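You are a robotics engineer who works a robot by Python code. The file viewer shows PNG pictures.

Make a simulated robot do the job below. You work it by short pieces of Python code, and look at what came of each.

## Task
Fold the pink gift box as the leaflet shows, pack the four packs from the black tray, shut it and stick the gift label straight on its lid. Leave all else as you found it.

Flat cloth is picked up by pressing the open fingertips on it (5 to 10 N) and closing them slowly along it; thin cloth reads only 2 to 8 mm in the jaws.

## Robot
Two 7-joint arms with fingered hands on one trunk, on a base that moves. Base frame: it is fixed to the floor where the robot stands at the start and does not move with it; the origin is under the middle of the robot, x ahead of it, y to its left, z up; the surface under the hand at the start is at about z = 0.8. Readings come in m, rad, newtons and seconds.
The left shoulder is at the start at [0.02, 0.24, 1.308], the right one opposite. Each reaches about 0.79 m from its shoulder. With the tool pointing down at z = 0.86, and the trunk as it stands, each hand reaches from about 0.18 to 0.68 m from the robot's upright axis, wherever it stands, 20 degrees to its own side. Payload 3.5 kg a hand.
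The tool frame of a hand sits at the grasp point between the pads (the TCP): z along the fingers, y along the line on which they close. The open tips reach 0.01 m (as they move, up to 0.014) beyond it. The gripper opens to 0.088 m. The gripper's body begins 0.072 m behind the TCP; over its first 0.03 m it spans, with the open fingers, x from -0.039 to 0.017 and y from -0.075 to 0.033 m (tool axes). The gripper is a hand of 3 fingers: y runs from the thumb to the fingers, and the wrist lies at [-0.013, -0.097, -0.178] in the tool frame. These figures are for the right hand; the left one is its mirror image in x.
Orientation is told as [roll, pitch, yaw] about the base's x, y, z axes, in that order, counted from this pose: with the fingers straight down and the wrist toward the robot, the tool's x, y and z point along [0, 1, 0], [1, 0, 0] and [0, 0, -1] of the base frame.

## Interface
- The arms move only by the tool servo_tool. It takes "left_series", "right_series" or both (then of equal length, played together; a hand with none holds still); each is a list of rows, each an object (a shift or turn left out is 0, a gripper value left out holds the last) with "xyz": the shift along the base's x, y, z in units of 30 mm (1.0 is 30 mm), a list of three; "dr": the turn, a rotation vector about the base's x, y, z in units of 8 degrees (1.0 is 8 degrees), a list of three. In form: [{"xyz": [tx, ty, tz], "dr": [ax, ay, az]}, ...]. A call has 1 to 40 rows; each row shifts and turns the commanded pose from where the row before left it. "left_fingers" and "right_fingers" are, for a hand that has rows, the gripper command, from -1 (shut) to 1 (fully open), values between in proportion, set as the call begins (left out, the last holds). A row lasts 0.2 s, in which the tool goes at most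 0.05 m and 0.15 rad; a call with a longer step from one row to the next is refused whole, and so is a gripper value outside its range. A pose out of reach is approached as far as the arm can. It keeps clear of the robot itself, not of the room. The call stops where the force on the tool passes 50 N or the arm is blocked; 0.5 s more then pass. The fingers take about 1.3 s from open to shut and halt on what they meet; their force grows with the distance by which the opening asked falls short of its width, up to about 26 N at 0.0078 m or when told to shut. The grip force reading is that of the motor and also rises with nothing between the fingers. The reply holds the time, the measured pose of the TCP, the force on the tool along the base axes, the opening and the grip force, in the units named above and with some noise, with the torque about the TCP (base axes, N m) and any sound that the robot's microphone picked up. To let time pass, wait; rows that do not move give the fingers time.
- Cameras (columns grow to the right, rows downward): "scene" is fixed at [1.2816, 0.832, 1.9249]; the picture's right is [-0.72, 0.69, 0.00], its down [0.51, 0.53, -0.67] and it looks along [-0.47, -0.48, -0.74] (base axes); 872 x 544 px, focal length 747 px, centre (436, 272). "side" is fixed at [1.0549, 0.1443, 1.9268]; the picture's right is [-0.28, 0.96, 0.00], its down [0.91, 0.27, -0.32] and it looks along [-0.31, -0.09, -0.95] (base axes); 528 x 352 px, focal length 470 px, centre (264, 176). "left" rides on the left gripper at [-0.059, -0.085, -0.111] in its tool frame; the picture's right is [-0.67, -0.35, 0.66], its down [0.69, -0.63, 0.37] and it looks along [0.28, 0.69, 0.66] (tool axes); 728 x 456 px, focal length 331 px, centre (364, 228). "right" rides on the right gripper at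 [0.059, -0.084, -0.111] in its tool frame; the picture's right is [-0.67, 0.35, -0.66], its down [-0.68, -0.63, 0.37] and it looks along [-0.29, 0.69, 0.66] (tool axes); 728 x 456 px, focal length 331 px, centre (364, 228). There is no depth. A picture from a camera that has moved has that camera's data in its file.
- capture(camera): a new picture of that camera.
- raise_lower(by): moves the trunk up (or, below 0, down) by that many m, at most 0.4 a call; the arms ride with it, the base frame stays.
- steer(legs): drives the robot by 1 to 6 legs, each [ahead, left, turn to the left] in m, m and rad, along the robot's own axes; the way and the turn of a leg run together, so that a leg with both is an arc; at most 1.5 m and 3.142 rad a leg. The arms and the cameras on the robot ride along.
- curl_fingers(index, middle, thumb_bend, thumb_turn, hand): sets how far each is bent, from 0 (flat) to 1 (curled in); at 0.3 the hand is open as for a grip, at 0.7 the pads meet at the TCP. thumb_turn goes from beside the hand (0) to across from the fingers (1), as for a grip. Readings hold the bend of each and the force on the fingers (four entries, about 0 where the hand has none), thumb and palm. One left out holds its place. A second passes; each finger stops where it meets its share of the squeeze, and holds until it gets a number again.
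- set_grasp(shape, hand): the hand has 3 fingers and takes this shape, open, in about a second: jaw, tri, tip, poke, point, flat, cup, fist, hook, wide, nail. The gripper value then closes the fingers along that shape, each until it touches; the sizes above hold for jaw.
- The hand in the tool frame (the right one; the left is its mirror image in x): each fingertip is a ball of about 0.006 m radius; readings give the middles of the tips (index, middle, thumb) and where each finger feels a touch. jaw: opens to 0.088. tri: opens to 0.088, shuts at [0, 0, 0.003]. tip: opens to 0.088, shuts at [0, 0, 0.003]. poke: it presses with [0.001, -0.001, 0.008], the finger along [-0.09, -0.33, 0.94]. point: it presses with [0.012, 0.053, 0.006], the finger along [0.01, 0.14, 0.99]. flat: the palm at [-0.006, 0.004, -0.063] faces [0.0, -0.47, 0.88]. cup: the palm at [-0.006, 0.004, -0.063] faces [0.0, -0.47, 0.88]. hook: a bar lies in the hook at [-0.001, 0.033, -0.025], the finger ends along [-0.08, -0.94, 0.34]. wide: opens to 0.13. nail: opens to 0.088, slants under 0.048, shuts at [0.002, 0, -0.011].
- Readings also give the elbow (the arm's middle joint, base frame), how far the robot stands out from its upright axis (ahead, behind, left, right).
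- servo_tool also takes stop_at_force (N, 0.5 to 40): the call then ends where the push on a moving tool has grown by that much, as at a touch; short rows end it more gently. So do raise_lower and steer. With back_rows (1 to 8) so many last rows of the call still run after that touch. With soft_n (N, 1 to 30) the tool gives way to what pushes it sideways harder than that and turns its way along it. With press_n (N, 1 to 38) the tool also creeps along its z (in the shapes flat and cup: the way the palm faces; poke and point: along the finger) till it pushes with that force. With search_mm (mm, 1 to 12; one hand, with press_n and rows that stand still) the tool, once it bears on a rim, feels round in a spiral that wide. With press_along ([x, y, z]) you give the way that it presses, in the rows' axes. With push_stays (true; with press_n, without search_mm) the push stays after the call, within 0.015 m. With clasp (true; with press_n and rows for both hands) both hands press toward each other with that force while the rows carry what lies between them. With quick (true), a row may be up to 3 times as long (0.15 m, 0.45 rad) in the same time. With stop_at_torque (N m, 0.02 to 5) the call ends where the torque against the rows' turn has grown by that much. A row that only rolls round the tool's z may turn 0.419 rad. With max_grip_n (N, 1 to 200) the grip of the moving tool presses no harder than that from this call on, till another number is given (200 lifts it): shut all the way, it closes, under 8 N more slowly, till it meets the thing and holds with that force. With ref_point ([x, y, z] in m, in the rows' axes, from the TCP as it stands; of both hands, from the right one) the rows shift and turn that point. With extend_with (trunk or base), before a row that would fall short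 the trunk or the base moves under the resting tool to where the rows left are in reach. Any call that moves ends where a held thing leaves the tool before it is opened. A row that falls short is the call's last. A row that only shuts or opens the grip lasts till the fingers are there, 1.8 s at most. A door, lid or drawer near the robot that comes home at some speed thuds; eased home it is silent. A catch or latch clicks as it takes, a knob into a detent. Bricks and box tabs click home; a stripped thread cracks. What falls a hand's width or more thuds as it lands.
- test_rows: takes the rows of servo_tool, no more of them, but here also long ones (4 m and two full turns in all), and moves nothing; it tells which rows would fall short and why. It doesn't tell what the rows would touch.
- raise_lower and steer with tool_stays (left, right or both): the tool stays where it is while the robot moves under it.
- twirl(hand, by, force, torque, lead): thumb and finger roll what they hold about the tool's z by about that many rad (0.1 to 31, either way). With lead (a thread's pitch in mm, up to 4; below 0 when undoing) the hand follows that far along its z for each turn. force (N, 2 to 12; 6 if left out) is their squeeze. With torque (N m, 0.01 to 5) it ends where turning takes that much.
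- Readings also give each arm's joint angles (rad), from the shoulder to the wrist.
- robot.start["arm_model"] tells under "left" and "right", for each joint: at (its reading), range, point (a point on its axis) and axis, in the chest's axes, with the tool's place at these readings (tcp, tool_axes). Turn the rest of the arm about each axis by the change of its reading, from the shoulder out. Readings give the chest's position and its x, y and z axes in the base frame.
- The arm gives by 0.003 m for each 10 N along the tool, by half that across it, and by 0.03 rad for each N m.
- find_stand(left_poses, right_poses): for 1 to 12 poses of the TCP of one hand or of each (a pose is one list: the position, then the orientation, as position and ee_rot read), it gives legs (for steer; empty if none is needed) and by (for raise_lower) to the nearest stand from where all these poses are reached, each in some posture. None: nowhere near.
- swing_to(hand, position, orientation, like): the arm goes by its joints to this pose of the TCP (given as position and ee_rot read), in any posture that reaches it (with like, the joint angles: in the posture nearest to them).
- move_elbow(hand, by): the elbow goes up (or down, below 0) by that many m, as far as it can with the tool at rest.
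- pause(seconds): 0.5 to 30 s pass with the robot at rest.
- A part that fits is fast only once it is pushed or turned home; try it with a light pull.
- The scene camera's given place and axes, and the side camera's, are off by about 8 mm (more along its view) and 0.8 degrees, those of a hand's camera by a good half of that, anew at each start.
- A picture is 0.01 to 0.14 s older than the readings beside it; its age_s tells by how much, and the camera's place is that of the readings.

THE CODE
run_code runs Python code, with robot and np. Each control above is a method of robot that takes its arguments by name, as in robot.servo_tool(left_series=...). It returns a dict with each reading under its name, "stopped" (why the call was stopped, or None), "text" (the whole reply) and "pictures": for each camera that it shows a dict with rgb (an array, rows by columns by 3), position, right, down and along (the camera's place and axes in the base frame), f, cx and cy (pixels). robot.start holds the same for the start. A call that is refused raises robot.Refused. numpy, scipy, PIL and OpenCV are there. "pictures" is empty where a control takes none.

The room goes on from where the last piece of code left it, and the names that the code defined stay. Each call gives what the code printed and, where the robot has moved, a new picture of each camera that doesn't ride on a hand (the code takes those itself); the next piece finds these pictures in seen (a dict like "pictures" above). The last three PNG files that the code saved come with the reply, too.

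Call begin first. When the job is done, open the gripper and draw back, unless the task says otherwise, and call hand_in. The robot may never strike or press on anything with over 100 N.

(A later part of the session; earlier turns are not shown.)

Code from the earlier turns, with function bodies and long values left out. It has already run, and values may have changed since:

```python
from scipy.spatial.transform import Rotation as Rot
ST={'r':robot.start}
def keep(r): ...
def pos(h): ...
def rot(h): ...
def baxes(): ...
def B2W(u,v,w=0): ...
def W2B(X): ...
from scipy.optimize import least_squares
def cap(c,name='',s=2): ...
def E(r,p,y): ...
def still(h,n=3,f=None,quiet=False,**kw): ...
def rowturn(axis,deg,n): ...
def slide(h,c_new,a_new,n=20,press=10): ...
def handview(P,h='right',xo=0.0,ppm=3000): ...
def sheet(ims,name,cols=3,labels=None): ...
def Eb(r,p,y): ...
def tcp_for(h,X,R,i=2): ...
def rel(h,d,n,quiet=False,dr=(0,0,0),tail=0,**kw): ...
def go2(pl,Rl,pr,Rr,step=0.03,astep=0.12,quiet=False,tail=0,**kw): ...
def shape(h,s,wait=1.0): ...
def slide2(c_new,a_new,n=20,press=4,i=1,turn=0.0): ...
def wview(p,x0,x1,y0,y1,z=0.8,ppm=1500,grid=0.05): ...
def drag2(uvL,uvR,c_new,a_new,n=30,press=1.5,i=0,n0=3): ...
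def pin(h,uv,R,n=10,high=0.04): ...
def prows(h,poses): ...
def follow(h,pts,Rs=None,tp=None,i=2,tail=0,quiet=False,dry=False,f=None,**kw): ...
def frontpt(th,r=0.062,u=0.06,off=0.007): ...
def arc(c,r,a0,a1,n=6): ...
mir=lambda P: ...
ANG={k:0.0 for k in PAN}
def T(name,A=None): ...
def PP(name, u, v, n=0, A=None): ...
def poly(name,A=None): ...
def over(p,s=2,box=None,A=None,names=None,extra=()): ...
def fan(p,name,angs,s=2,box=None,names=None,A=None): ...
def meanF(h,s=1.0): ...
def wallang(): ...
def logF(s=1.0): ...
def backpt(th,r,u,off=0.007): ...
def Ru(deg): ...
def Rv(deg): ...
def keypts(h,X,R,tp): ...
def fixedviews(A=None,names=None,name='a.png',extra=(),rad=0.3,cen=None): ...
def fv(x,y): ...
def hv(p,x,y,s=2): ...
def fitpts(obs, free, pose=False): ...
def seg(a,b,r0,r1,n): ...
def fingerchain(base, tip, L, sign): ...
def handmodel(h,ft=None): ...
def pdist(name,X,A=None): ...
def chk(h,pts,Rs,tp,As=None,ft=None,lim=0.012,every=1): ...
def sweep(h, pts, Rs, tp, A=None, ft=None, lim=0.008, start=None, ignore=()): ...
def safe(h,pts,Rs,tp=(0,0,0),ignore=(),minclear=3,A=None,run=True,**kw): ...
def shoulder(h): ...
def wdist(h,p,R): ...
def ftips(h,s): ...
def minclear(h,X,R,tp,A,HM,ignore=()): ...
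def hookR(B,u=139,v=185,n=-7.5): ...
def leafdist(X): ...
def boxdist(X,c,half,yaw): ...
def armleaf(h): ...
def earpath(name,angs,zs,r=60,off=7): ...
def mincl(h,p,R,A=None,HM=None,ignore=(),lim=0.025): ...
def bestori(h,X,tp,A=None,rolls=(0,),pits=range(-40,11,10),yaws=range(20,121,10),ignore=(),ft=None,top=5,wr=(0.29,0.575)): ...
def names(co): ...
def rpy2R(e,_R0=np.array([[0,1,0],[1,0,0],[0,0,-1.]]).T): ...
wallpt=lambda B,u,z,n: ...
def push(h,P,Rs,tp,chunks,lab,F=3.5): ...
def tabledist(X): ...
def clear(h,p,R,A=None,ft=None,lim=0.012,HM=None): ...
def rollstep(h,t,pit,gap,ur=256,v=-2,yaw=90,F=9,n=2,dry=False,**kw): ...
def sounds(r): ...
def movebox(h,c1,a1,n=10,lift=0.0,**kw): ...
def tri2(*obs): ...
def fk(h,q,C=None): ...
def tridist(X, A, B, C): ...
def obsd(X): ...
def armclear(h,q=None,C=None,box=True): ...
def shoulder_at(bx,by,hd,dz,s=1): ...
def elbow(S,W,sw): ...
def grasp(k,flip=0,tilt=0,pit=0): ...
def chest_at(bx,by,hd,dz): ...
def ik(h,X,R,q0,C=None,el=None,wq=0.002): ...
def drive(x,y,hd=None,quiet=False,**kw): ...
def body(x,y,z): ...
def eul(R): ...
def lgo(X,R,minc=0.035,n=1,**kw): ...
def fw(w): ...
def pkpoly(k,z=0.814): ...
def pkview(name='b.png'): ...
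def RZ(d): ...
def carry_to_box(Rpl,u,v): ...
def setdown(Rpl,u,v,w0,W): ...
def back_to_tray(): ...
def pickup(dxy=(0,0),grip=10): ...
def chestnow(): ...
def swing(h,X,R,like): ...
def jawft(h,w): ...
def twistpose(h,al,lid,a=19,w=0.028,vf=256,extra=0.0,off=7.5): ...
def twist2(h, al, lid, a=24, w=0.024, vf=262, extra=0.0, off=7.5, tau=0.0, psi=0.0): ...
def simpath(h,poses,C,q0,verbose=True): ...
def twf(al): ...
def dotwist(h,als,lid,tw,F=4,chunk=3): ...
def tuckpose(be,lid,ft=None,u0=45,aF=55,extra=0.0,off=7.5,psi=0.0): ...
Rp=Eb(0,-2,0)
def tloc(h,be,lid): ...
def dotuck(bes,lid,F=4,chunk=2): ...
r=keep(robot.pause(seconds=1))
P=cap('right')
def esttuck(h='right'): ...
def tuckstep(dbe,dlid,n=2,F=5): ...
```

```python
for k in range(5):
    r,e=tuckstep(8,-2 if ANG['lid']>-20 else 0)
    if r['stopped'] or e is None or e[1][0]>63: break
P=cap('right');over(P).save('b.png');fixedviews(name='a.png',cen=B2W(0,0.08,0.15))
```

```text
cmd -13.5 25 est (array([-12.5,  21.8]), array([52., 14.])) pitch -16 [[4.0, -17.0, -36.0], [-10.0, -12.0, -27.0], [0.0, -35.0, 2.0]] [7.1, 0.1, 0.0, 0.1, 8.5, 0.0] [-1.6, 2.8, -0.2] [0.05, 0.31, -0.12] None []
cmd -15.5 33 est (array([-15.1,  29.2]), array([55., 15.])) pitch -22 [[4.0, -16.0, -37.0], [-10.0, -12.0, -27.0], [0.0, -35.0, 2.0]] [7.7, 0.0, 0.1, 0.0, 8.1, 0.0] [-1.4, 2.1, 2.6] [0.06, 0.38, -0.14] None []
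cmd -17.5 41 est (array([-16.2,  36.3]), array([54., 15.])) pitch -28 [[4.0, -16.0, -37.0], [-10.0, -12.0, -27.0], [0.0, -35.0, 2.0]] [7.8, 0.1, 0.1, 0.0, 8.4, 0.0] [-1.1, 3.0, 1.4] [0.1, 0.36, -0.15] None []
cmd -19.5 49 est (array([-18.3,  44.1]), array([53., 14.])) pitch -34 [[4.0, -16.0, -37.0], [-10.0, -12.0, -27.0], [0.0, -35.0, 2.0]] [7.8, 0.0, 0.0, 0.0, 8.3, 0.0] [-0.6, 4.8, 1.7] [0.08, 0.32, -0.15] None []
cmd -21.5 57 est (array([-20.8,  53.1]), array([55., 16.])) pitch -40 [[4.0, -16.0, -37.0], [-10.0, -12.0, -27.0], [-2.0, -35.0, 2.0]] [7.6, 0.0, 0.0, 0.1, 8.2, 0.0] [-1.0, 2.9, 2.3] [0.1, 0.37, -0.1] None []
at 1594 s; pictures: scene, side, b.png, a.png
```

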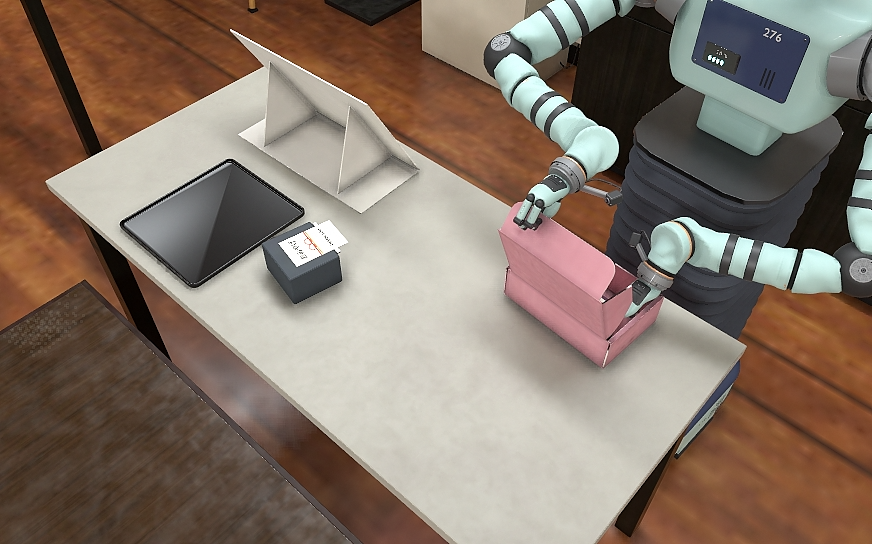

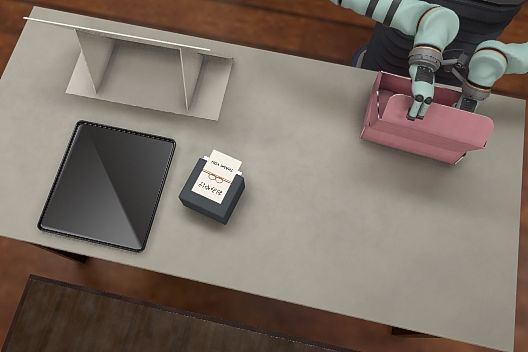

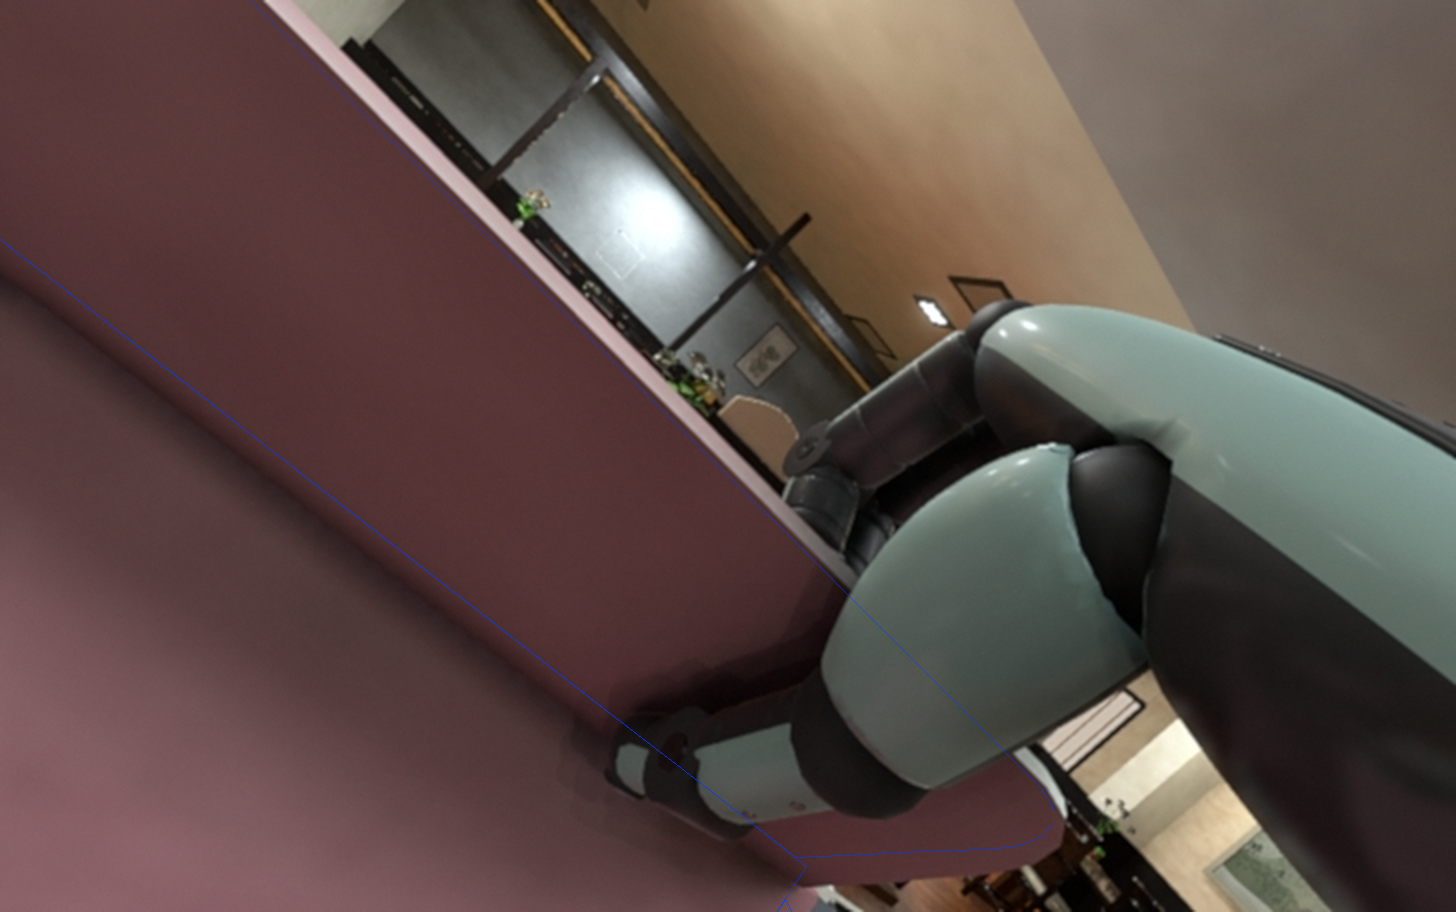

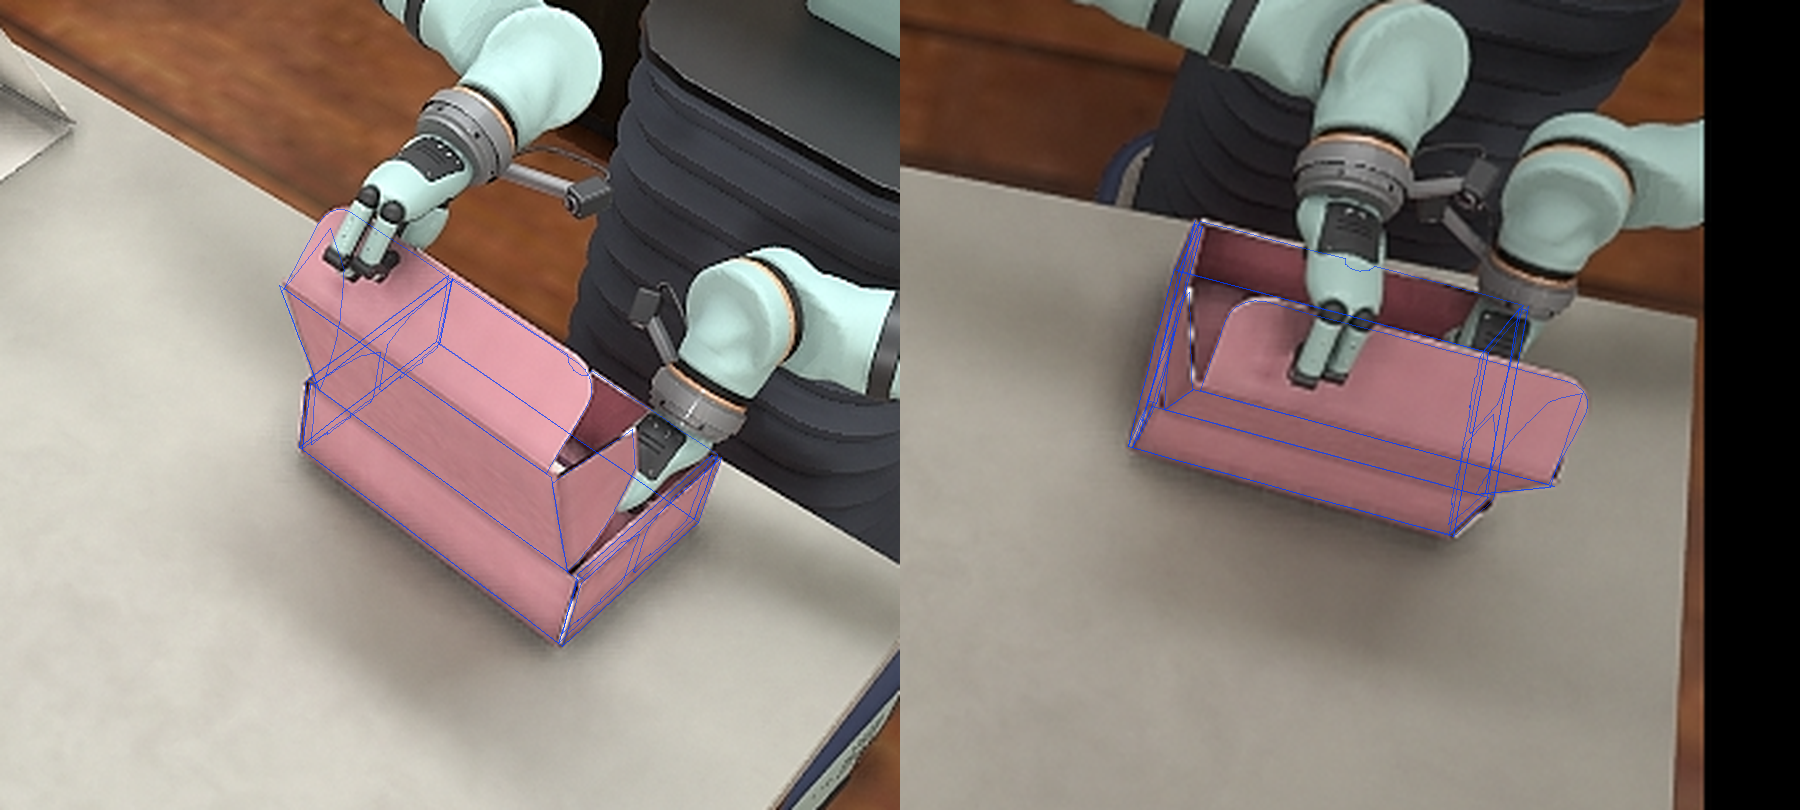

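```python
def handgap(pr,Rr,pl=None,Rl=None,ftr=None,ftl=None):
    pl=pos('left') if pl is None else pl;Rl=rot('left') if Rl is None else Rl
    A=handmodel('right',ftr);B=handmodel('left',ftl);best=(9,None)
    for ka,(Xa,ra) in A.items():
        for kb,(Xb,rb) in B.items():
            d=(np.linalg.norm((Xa@Rr.T+pr)[:,None]-(Xb@Rl.T+pl)[None],axis=2)-ra[:,None]-rb[None]).min()
            if d<best[0]: best=(round(float(d),3),ka+'/'+kb)
    return best
U=baxes()[0];hinge=PP('lid',0,152.5);cr=PP('lid',0,308)
for dbe,dl in [(20,-2),(35,-4),(48,-6),(48,0)]:
    Q1=Rot.from_rotvec(U*np.radians(dbe)).as_matrix();Q2=Rot.from_rotvec(U*np.radians(dl)).as_matrix()
    p=hinge+Q2@(cr+Q1@(pos('right')-cr)-hinge);R=Q2@Q1@rot('right');A={'tuck':ANG['tuck']+dbe,'lid':ANG['lid']+dl}
    q,err,el=ik('right',p,R,np.array(ST['r']['right_joint angles']),chestnow(),wq=0.02)
    print(A,np.round(W2B(p+R@[-0.013,-0.097,-0.178])*1000),clear('right',p,R,A,lim=0.03),handgap(p,R),np.round(q,2),round(err,4),armclear('right',q))
```

```text
{'tuck': 77, 'lid': -23.5} [ 60. -64. 266.] ['thumb-lid:12', 'index-tuck:4', 'middle-tuck:8', 'thumbbase-tuck:0', 'thumb-tuck:-1'] (0.085, 'cam/wrist') [ 0.94  0.62 -1.34  1.83 -0.14 -1.72  2.28] 0.0 (0.051, 'box')
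{'tuck': 92, 'lid': -25.5} [ 60. -65. 217.] ['thumb-lid:11', 'index-tuck:4', 'middle-tuck:8', 'thumbbase-tuck:0', 'thumb-tuck:-1'] (0.069, 'wrist/cam') [ 0.92  0.58 -1.44  1.7  -0.38 -1.82  2.48] 0.0 (0.053, 'box')
{'tuck': 105, 'lid': -27.5} [ 60. -56. 175.] ['thumb-lid:9', 'index-tuck:4', 'middle-tuck:8', 'thumbbase-tuck:0', 'thumb-tuck:-1'] (0.05, 'wrist/cam') [ 0.91  0.51 -1.51  1.53 -0.52 -1.93  2.66] 0.0001 (0.042, 'box')
{'tuck': 105, 'lid': -21.5} [ 60. -66. 160.] ['thumb-lid:9', 'index-tuck:4', 'middle-tuck:8', 'thumbbase-tuck:0', 'thumb-tuck:-1'] (0.042, 'wrist/cam') [ 0.88  0.5  -1.53  1.52 -0.59 -2.03  2.73] 0.0001 (0.034, 'box')
at 1594 s; pictures: none, as the robot has not moved
```

```python
for k in range(6):
    r,e=tuckstep(7.7,-0.5)
    if r['stopped'] or e is None or e[1][0]>63 or 'out of reach' in r['text']: break
print(r['right_joint angles'],armclear('right'))
P=cap('right');over(P).save('b.png');fixedviews(name='a.png',cen=B2W(0,0.08,0.15))
```

```text
cmd -22.0 64.7 est (array([-21.2,  61. ]), array([54., 14.])) pitch -47 [[4.0, -16.0, -37.0], [-10.0, -12.0, -27.0], [-0.0, -34.0, 1.0]] [7.4, 0.1, 0.0, 0.0, 7.6, 0.1] [-1.8, 2.0, 1.3] [0.11, 0.29, -0.05] None []
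cmd -22.5 72.4 est (array([-20.7,  67.8]), array([51., 12.])) pitch -54 [[4.0, -16.0, -37.0], [-10.0, -12.0, -27.0], [-0.0, -34.0, 1.0]] [7.5, 0.1, 0.0, 0.1, 7.8, 0.0] [-0.8, 2.3, 1.5] [0.13, 0.29, -0.09] None []
cmd -23.0 80.1 est (array([-23.6,  80.3]), array([59., 19.])) pitch -61 [[4.0, -16.0, -37.0], [-10.0, -12.0, -27.0], [-0.0, -34.0, 1.0]] [7.9, 0.1, 0.0, 0.0, 8.1, 0.1] [-1.0, 2.2, 0.8] [0.08, 0.27, -0.05] None []
cmd -23.5 87.8 est (array([-22.3,  85.8]), array([52., 12.])) pitch -69 [[4.0, -16.0, -37.0], [-10.0, -12.0, -27.0], [-2.0, -34.0, 3.0]] [8.2, 0.0, 0.0, 0.1, 8.3, 0.0] [-0.9, 3.0, 0.5] [0.11, 0.24, -0.12] None []
cmd -24.0 95.5 est (array([-23.3,  93.3]), array([55., 15.])) pitch -76 [[5.0, -16.0, -37.0], [-10.0, -12.0, -27.0], [-3.0, -33.0, 2.0]] [8.7, 0.0, 0.0, 0.1, 9.2, 0.0] [-2.5, 0.8, 0.3] [0.08, 0.22, -0.02] None []
cmd -24.5 103.2 est (array([-22.5,  94.6]), array([42., 13.])) pitch -83 [[4.0, -11.0, -27.0], [-9.0, -11.0, -27.0], [-2.0, -31.0, 2.0]] [0.1, 4.4, 0.0, 0.0, 4.1, 0.0] [-1.0, 1.2, 0.4] [0.0, 0.18, -0.01] None []
[0.829, 0.508, -1.422, 1.553, -0.66, -1.866, 2.588] (0.044, 'box')
at 1604 s; pictures: scene, side, b.png, a.png
```

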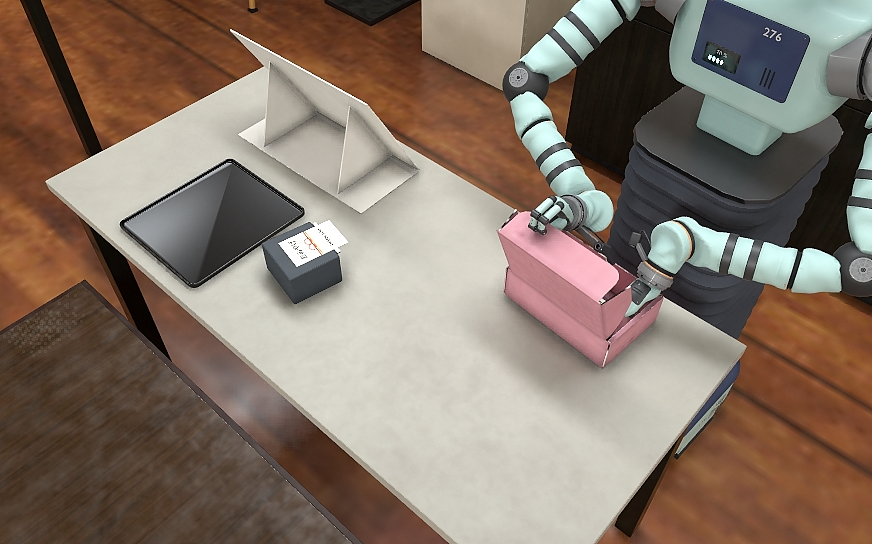

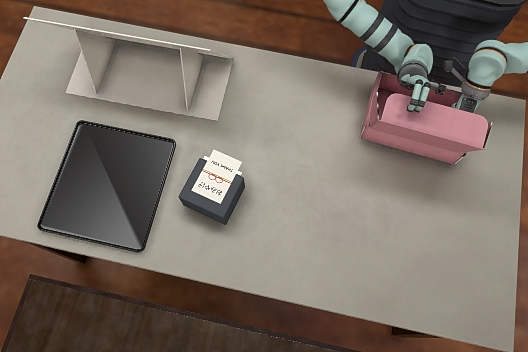

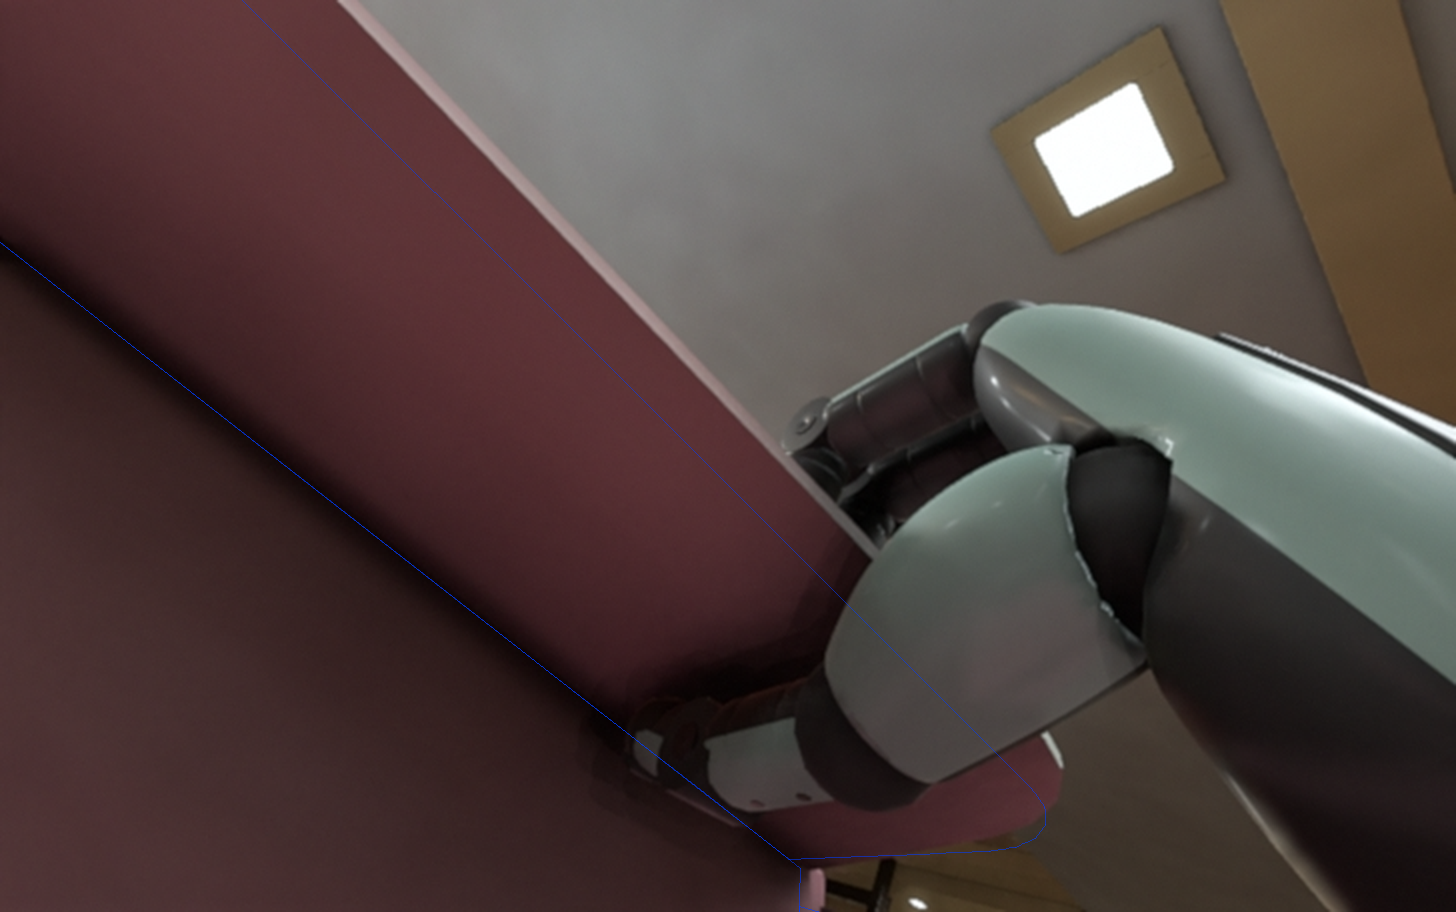

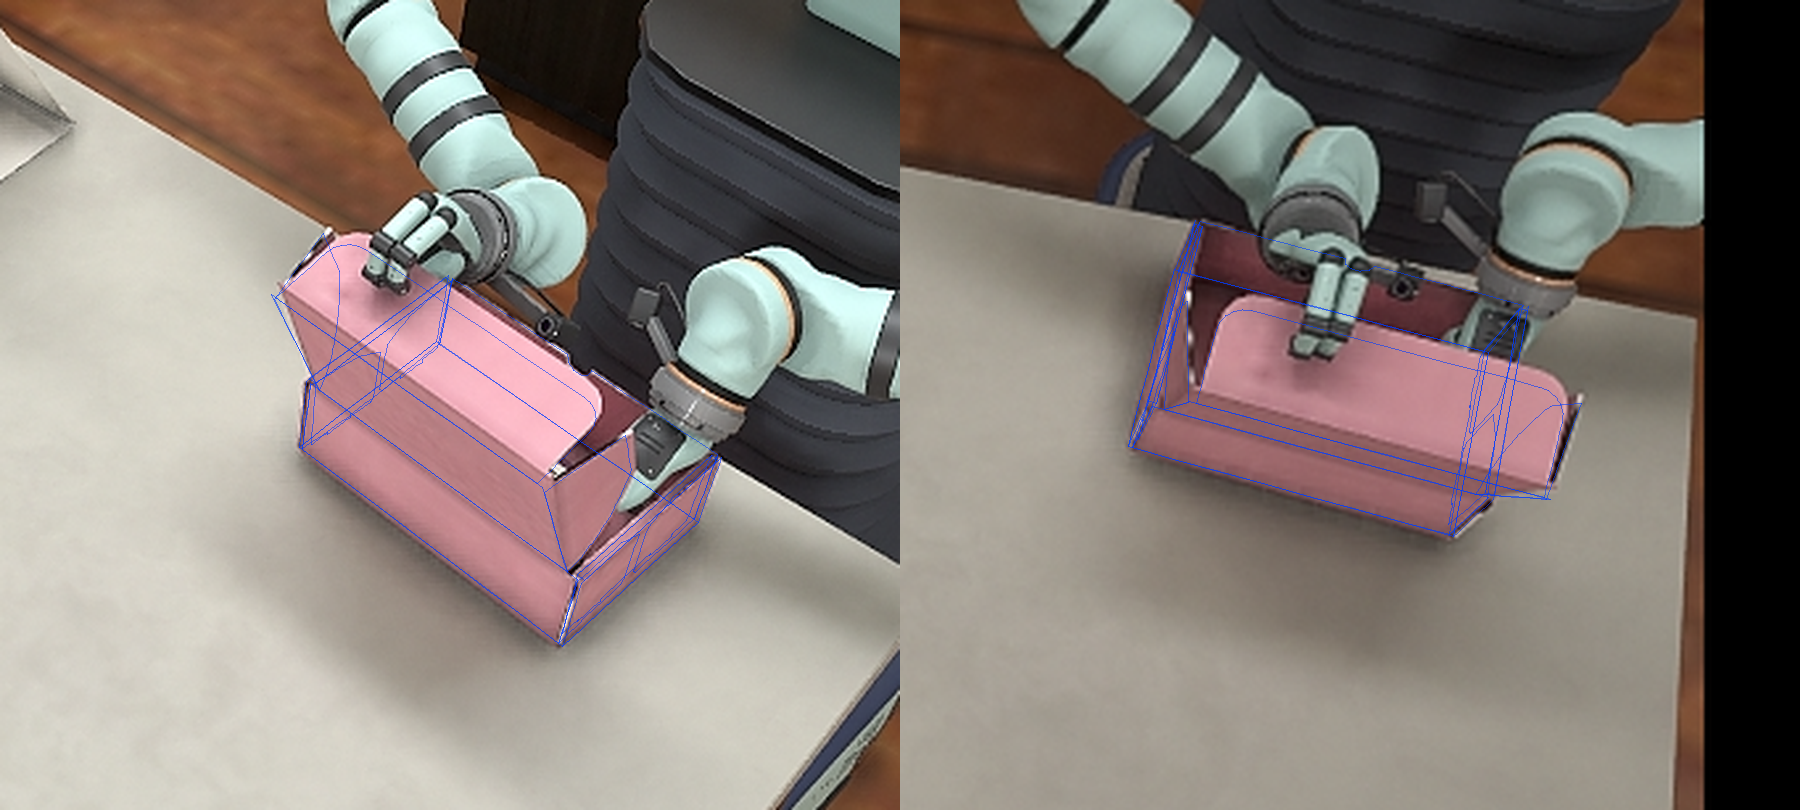

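```python
ANG['tuck']=94;ANG['lid']=-22
r=keep(robot.pause(seconds=1));print(r['right_fingertips'],r['right_finger forces'],r['right_ft_torque'],esttuck())
for k in range(5):
    r,e=tuckstep(-6,0)
    if r['stopped'] or e is None: break
P=cap('right');over(P).save('b.png');fixedviews(name='a.png',cen=B2W(0,0.08,0.15))
```

```text
[[0.005, -0.0138, -0.0323], [-0.0091, -0.0125, -0.0269], [-0.0076, -0.0308, 0.0015]] [11.7, 0.0, 0.0, 0.0, 13.6, 0.0] [0.2, 0.18, 0.01] (array([-25.415 , 101.0086]), array([54., 20.]))
cmd -22 88 est (array([-23.5,  94.6]), array([50., 73.])) pitch -78 [[5.0, -14.0, -32.0], [-9.0, -12.0, -27.0], [-10.0, -31.0, 1.0]] [12.1, 0.0, 0.1, 0.0, 12.2, 0.0] [0.6, 1.2, 0.6] [0.16, 0.08, -0.08] None []
cmd -22 82 est (array([-21.8,  87.2]), array([45., 69.])) pitch -72 [[5.0, -14.0, -33.0], [-9.0, -12.0, -27.0], [-10.0, -33.0, 1.0]] [11.1, 0.0, 0.0, 0.0, 12.6, 0.0] [-1.1, 2.5, 0.9] [0.15, 0.05, -0.1] None []
cmd -22 76 est (array([-22.6,  82.3]), array([46., 69.])) pitch -66 [[5.0, -14.0, -33.0], [-9.0, -12.0, -27.0], [-10.0, -33.0, 1.0]] [11.1, 0.0, 0.1, 0.0, 12.6, 0.0] [-0.4, 3.3, -0.8] [0.16, 0.06, -0.22] None []
cmd -22 70 est (array([-20.3,  72. ]), array([40., 63.])) pitch -60 [[5.0, -14.0, -33.0], [-9.0, -12.0, -27.0], [-10.0, -33.0, 1.0]] [11.5, 0.0, 0.0, 0.1, 13.1, 0.0] [-0.8, 1.0, 0.1] [0.11, 0.01, -0.11] None []
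cmd -22 64 est (array([-23.4,  71.2]), array([49., 72.])) pitch -54 [[5.0, -14.0, -33.0], [-9.0, -12.0, -27.0], [-11.0, -31.0, 2.0]] [10.7, 0.0, 0.1, 0.0, 12.7, 0.0] [0.0, 2.1, -0.2] [0.11, 0.0, -0.17] None []
at 1612 s; pictures: scene, side, b.png, a.png
```

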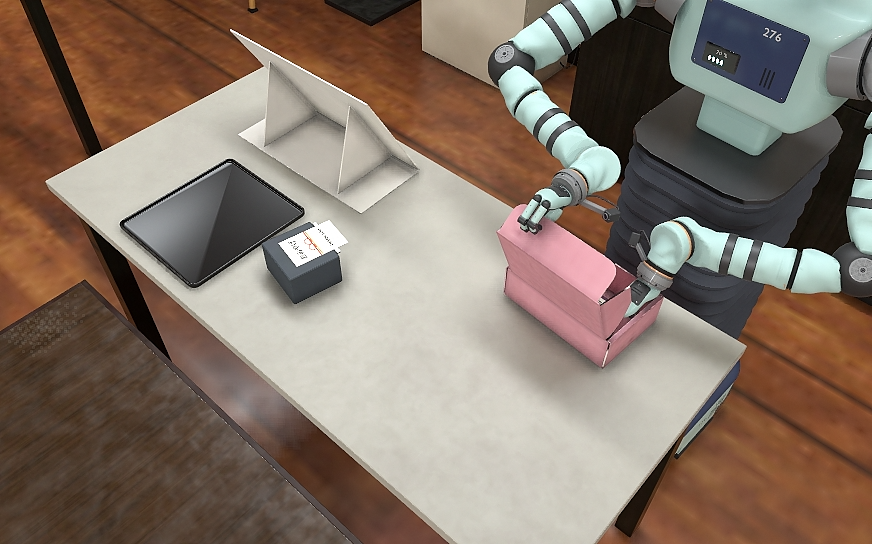

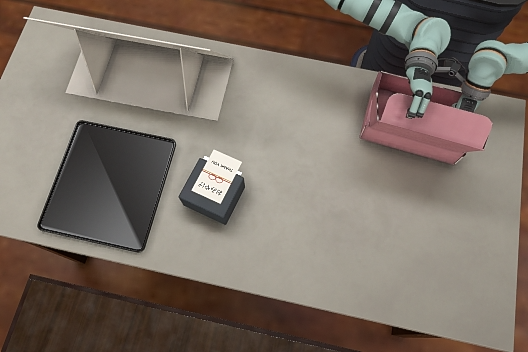

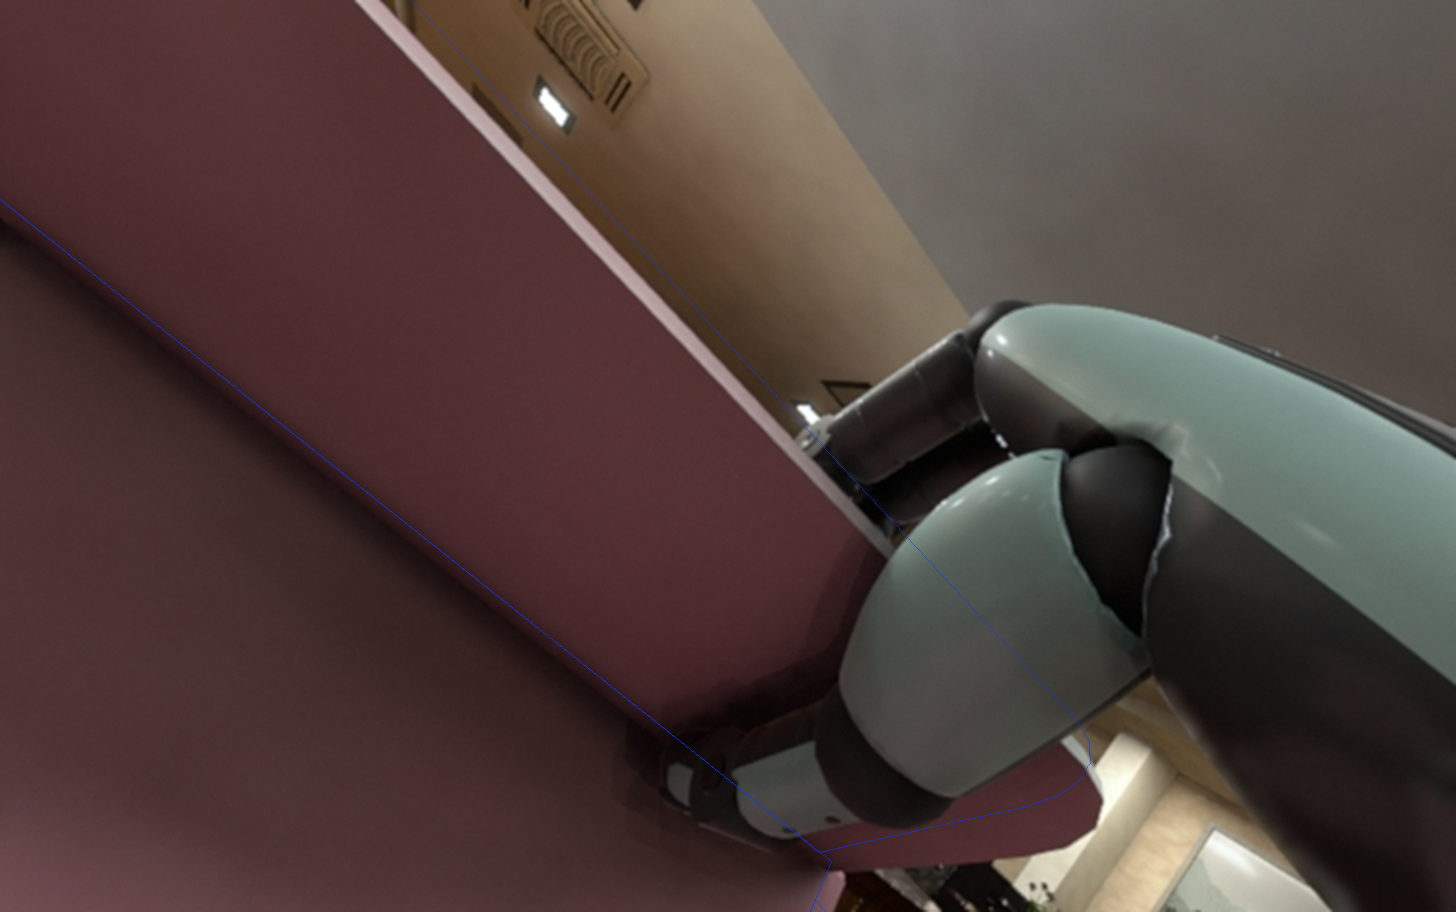

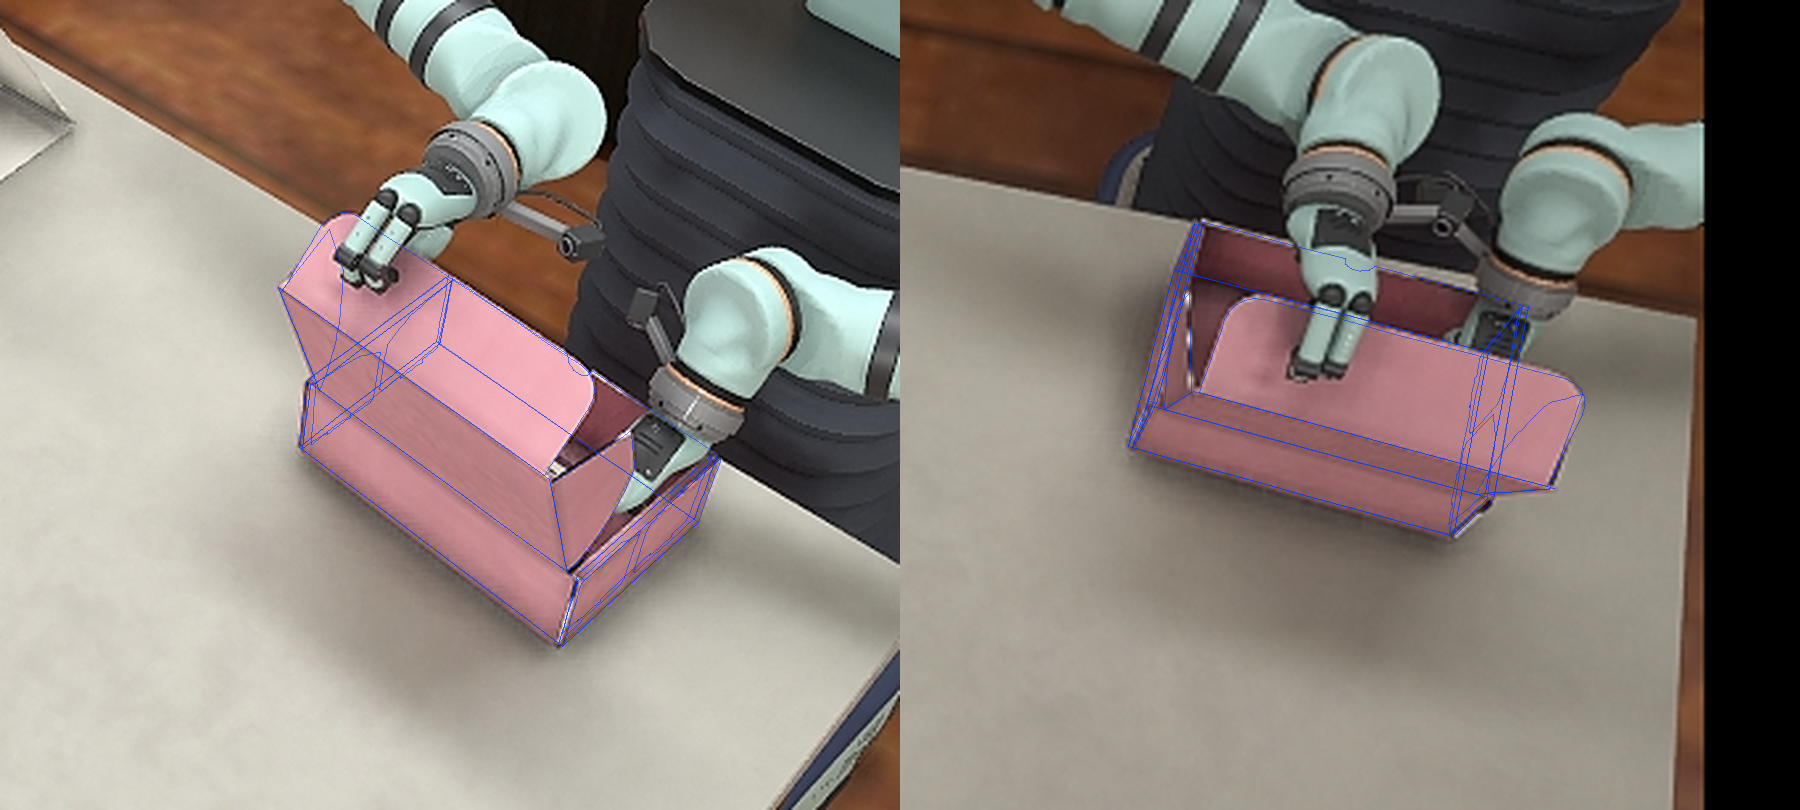

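```python
r=keep(robot.curl_fingers(thumb_bend=0.33,index=0.87,middle=0.87,hand='right'));print(r['right_fingertips'],r['right_finger forces'])
r=keep(robot.pause(seconds=1));print(r['right_fingertips'],r['right_finger forces'])
ANG['tuck']=68;M=T('tuck');e1,n=M[:3,1],M[:3,2]
r=rel('right',-n*0.006,1,quiet=True,stop_at_force=2)
r=rel('right',e1*0.07,6,stop_at_force=2.5)
P=cap('right');over(P).save('b.png');fixedviews(name='a.png',cen=B2W(0,0.08,0.15))
```

```text
[[0.0046, -0.0144, -0.0271], [-0.008, -0.0116, -0.0269], [-0.0093, -0.0419, 0.0024]] [2.3, 0.0, 0.1, 0.0, 1.7, 0.1]
[[0.0038, -0.0139, -0.0237], [-0.008, -0.0116, -0.0269], [-0.0024, -0.0448, 0.002]] [0.0, 0.0, 0.1, 0.0, 0.1, 0.1]
right p [0.5293 0.3179 1.1003] e [  0.4 -53.9  -1.2] F [0.4, 0.5, -1.0] w 0.0289 ff [0.1, 0.0, 0.0, 0.1, 0.0, 0.0]
  >> left_still pressing with: 16
  >> left_touch: [-, [0.0082, 0.0521, 0.0099], [-0.002, -0.0526, 0.0055]]
  >> stops so far: 1, the hardest at 52 N
t 1621.9 stopped None
   tips [[44.5, 62.4, 303.9], [55.9, 64.1, 306.7], [56.0, 67.9, 261.4]]
at 1623 s; pictures: scene, side, b.png, a.png
```

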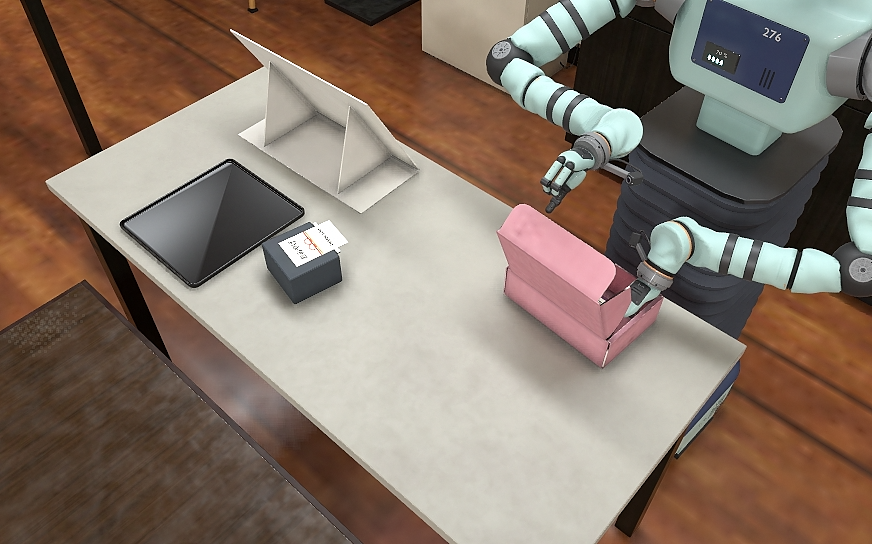

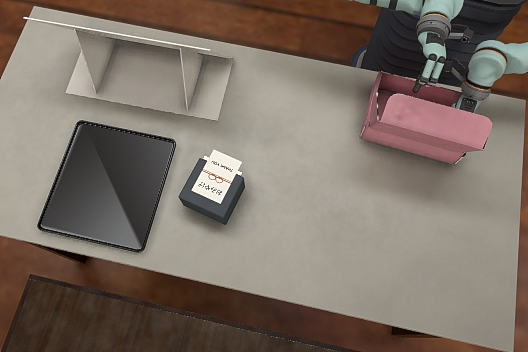

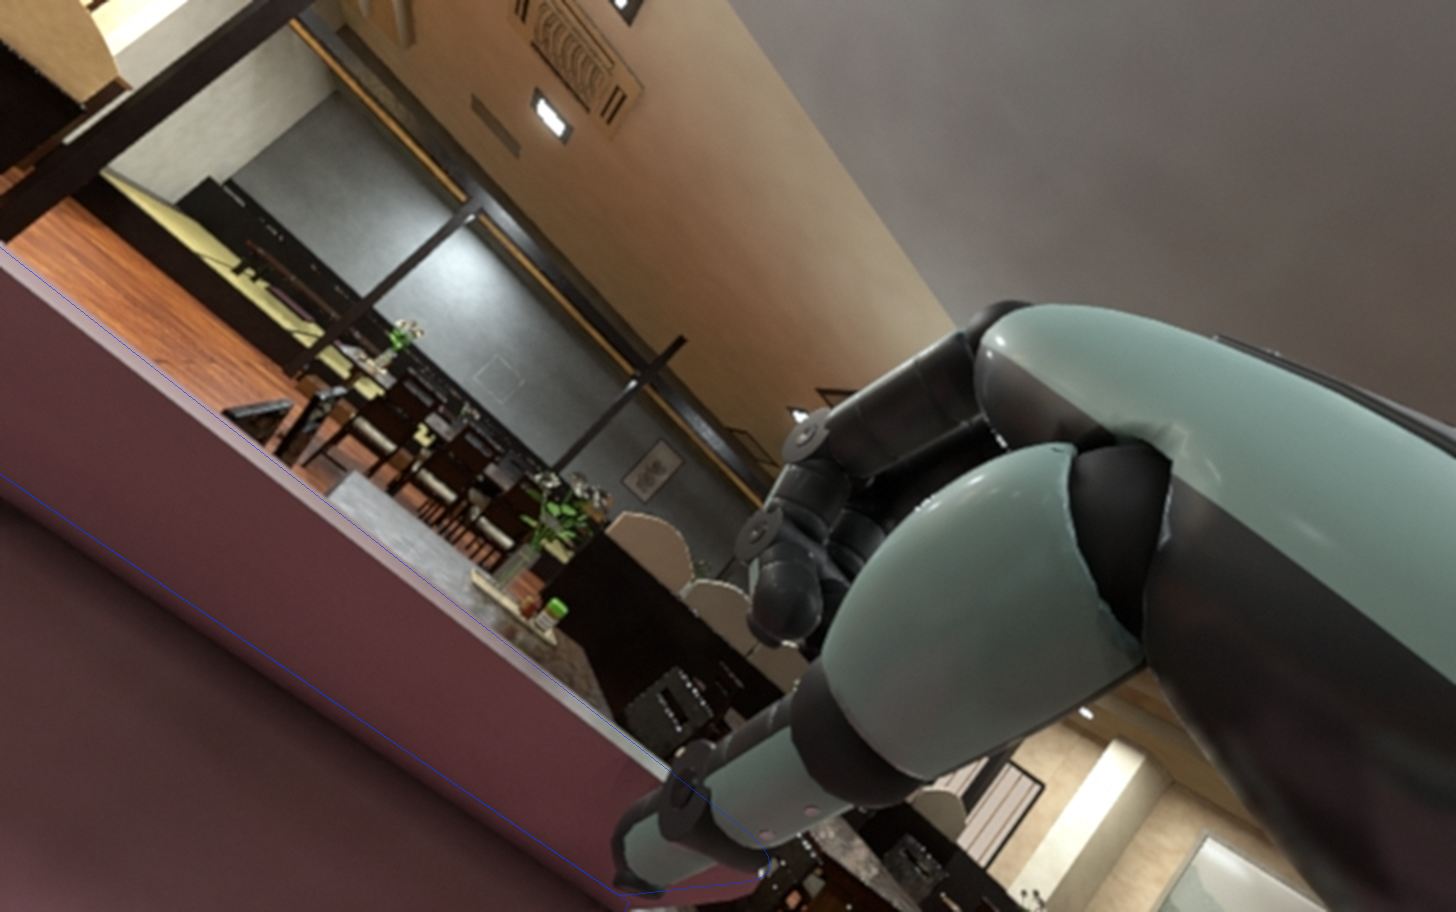

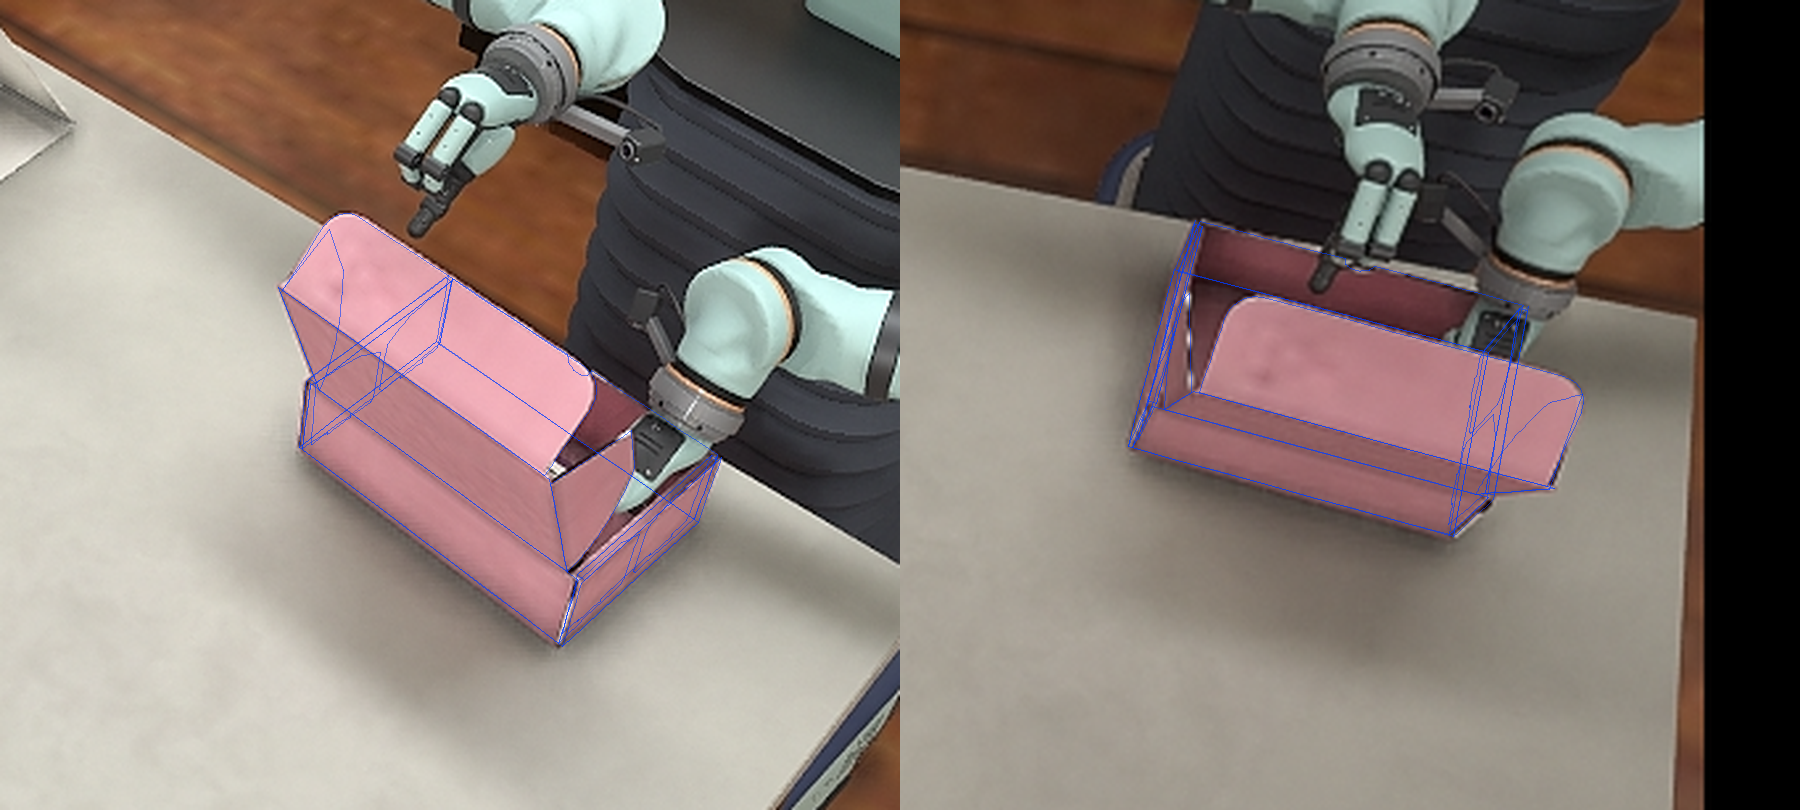

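```python
safe('right',[B2W(0.05,0.02,0.33)],[Eb(0,-30,0)],quiet=True)
r=keep(robot.set_grasp(shape='jaw',hand='right'))
r=rel('left',[0,0,0.02],2,quiet=True)
r=safe('left',[B2W(-0.088,-0.005,0.10)],[Rp],quiet=True,stop_at_force=4);print(r['stopped'])
r=still('left',4,f=fw(0.036),quiet=True)
Rf=Eb(0,-18,0)
safe('left',[B2W(-0.075,-0.085,0.105)],[Rf],quiet=True)
print(ST['r']['left_joint angles'],clear('left',B2W(-0.075,-0.0795,0.055),Rf,ft=jawft('left',0.003),lim=0.008))
P=cap('left');over(P).save('b.png')
def lidpose(th,s,pitch,ft,u=0.0,off=7.5):
    A={'lid':90-th-(ANG['B']-90)};R=Eb(0,pitch,0);tp=(ft[0]+ft[1])/2*[0,1,1]
    return PP('lid',u,152.5+s,-off,A)-R@tp,R,A
ftO=np.array(ST['r']['right_fingertips']);print(ftO)
for th,pi in [(112,25),(95,20),(80,14),(65,8),(50,2),(40,-3),(30,-10)]:
    p,R,A=lidpose(th,138,pi,ftO)
    q,err,el=ik('right',p,R,np.array(ST['r']['right_joint angles']),chestnow(),wq=0.02)
    print(th,clear('right',p,R,A,ftO,lim=0.01),round(wdist('right',p,R),3),np.round(q,2),round(err,4),handgap(p,R,B2W(-0.075,-0.0795,0.055),Rf,ftO,jawft('left',0.003)),[c for c in clear('left',B2W(-0.075,-0.0795,0.055),Rf,A,ft=jawft('left',0.003),lim=0.03) if 'tuck' in c or 'fL' in c])
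```

```text
3 every row is in reach
2 every row is in reach
None
2 every row is in reach
[0.428, 0.503, -1.295, 2.192, 0.216, -2.012, 2.061] ['index-F:2', 'middle-F:2', 'thumb-F:-1']
[[ 0.0057  0.049   0.0018]
 [-0.0092  0.0505  0.0035]
 [-0.0001 -0.0505  0.0006]]
112 ['index-lid:-0', 'middle-lid:-4', 'index-tuck:1', 'middle-tuck:-4'] 0.509 [ 1.01  0.15 -0.51  1.33  1.43 -2.39  1.68] 0.0001 (0.171, 'thumb/index') []
95 ['index-lid:0', 'middle-lid:-1', 'index-tuck:4', 'middle-tuck:-0'] 0.456 [ 0.96  0.27 -0.65  1.62  1.56 -2.46  1.93] 0.0001 (0.147, 'thumb/palm') []
80 ['index-lid:0', 'middle-lid:1', 'index-tuck:6', 'middle-tuck:2'] 0.405 [ 0.91  0.34 -0.76  1.86  1.54 -2.48  2.11] 0.0001 (0.122, 'thumb/palm') []
65 ['index-lid:1', 'middle-lid:1', 'index-tuck:8', 'middle-tuck:4'] 0.362 [ 0.54  0.01 -0.57  2.03  1.16 -2.77  1.92] 0.0001 (0.097, 'thumb/palm') []
50 ['index-lid:1', 'middle-lid:1', 'index-tuck:10', 'middle-tuck:7'] 0.33 [ 0.49  0.16 -0.79  2.16  1.   -2.59  1.98] 0.0 (0.072, 'thumb/palm') []
40 ['index-lid:1', 'middle-lid:1', 'middle-tuck:8'] 0.317 [ 0.47  0.26 -0.96  2.21  0.82 -2.45  2.02] 0.0 (0.055, 'cam/wrist') ['index-tuck:16', 'middle-tuck:16', 'thumbbase-tuck:22', 'palm-tuck:-1']
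30 ['index-lid:1', 'middle-lid:1', 'middle-tuck:9'] 0.315 [ 0.48  0.35 -1.16  2.22  0.58 -2.3   2.09] 0.0 (0.01, 'cam/wrist') ['index-tuck:-2', 'middle-tuck:-2', 'thumbbase-tuck:1', 'thumb-tuck:15', 'palm-tuck:-7', 'middle-fL:28']
at 1636 s; pictures: scene, side, b.png
```

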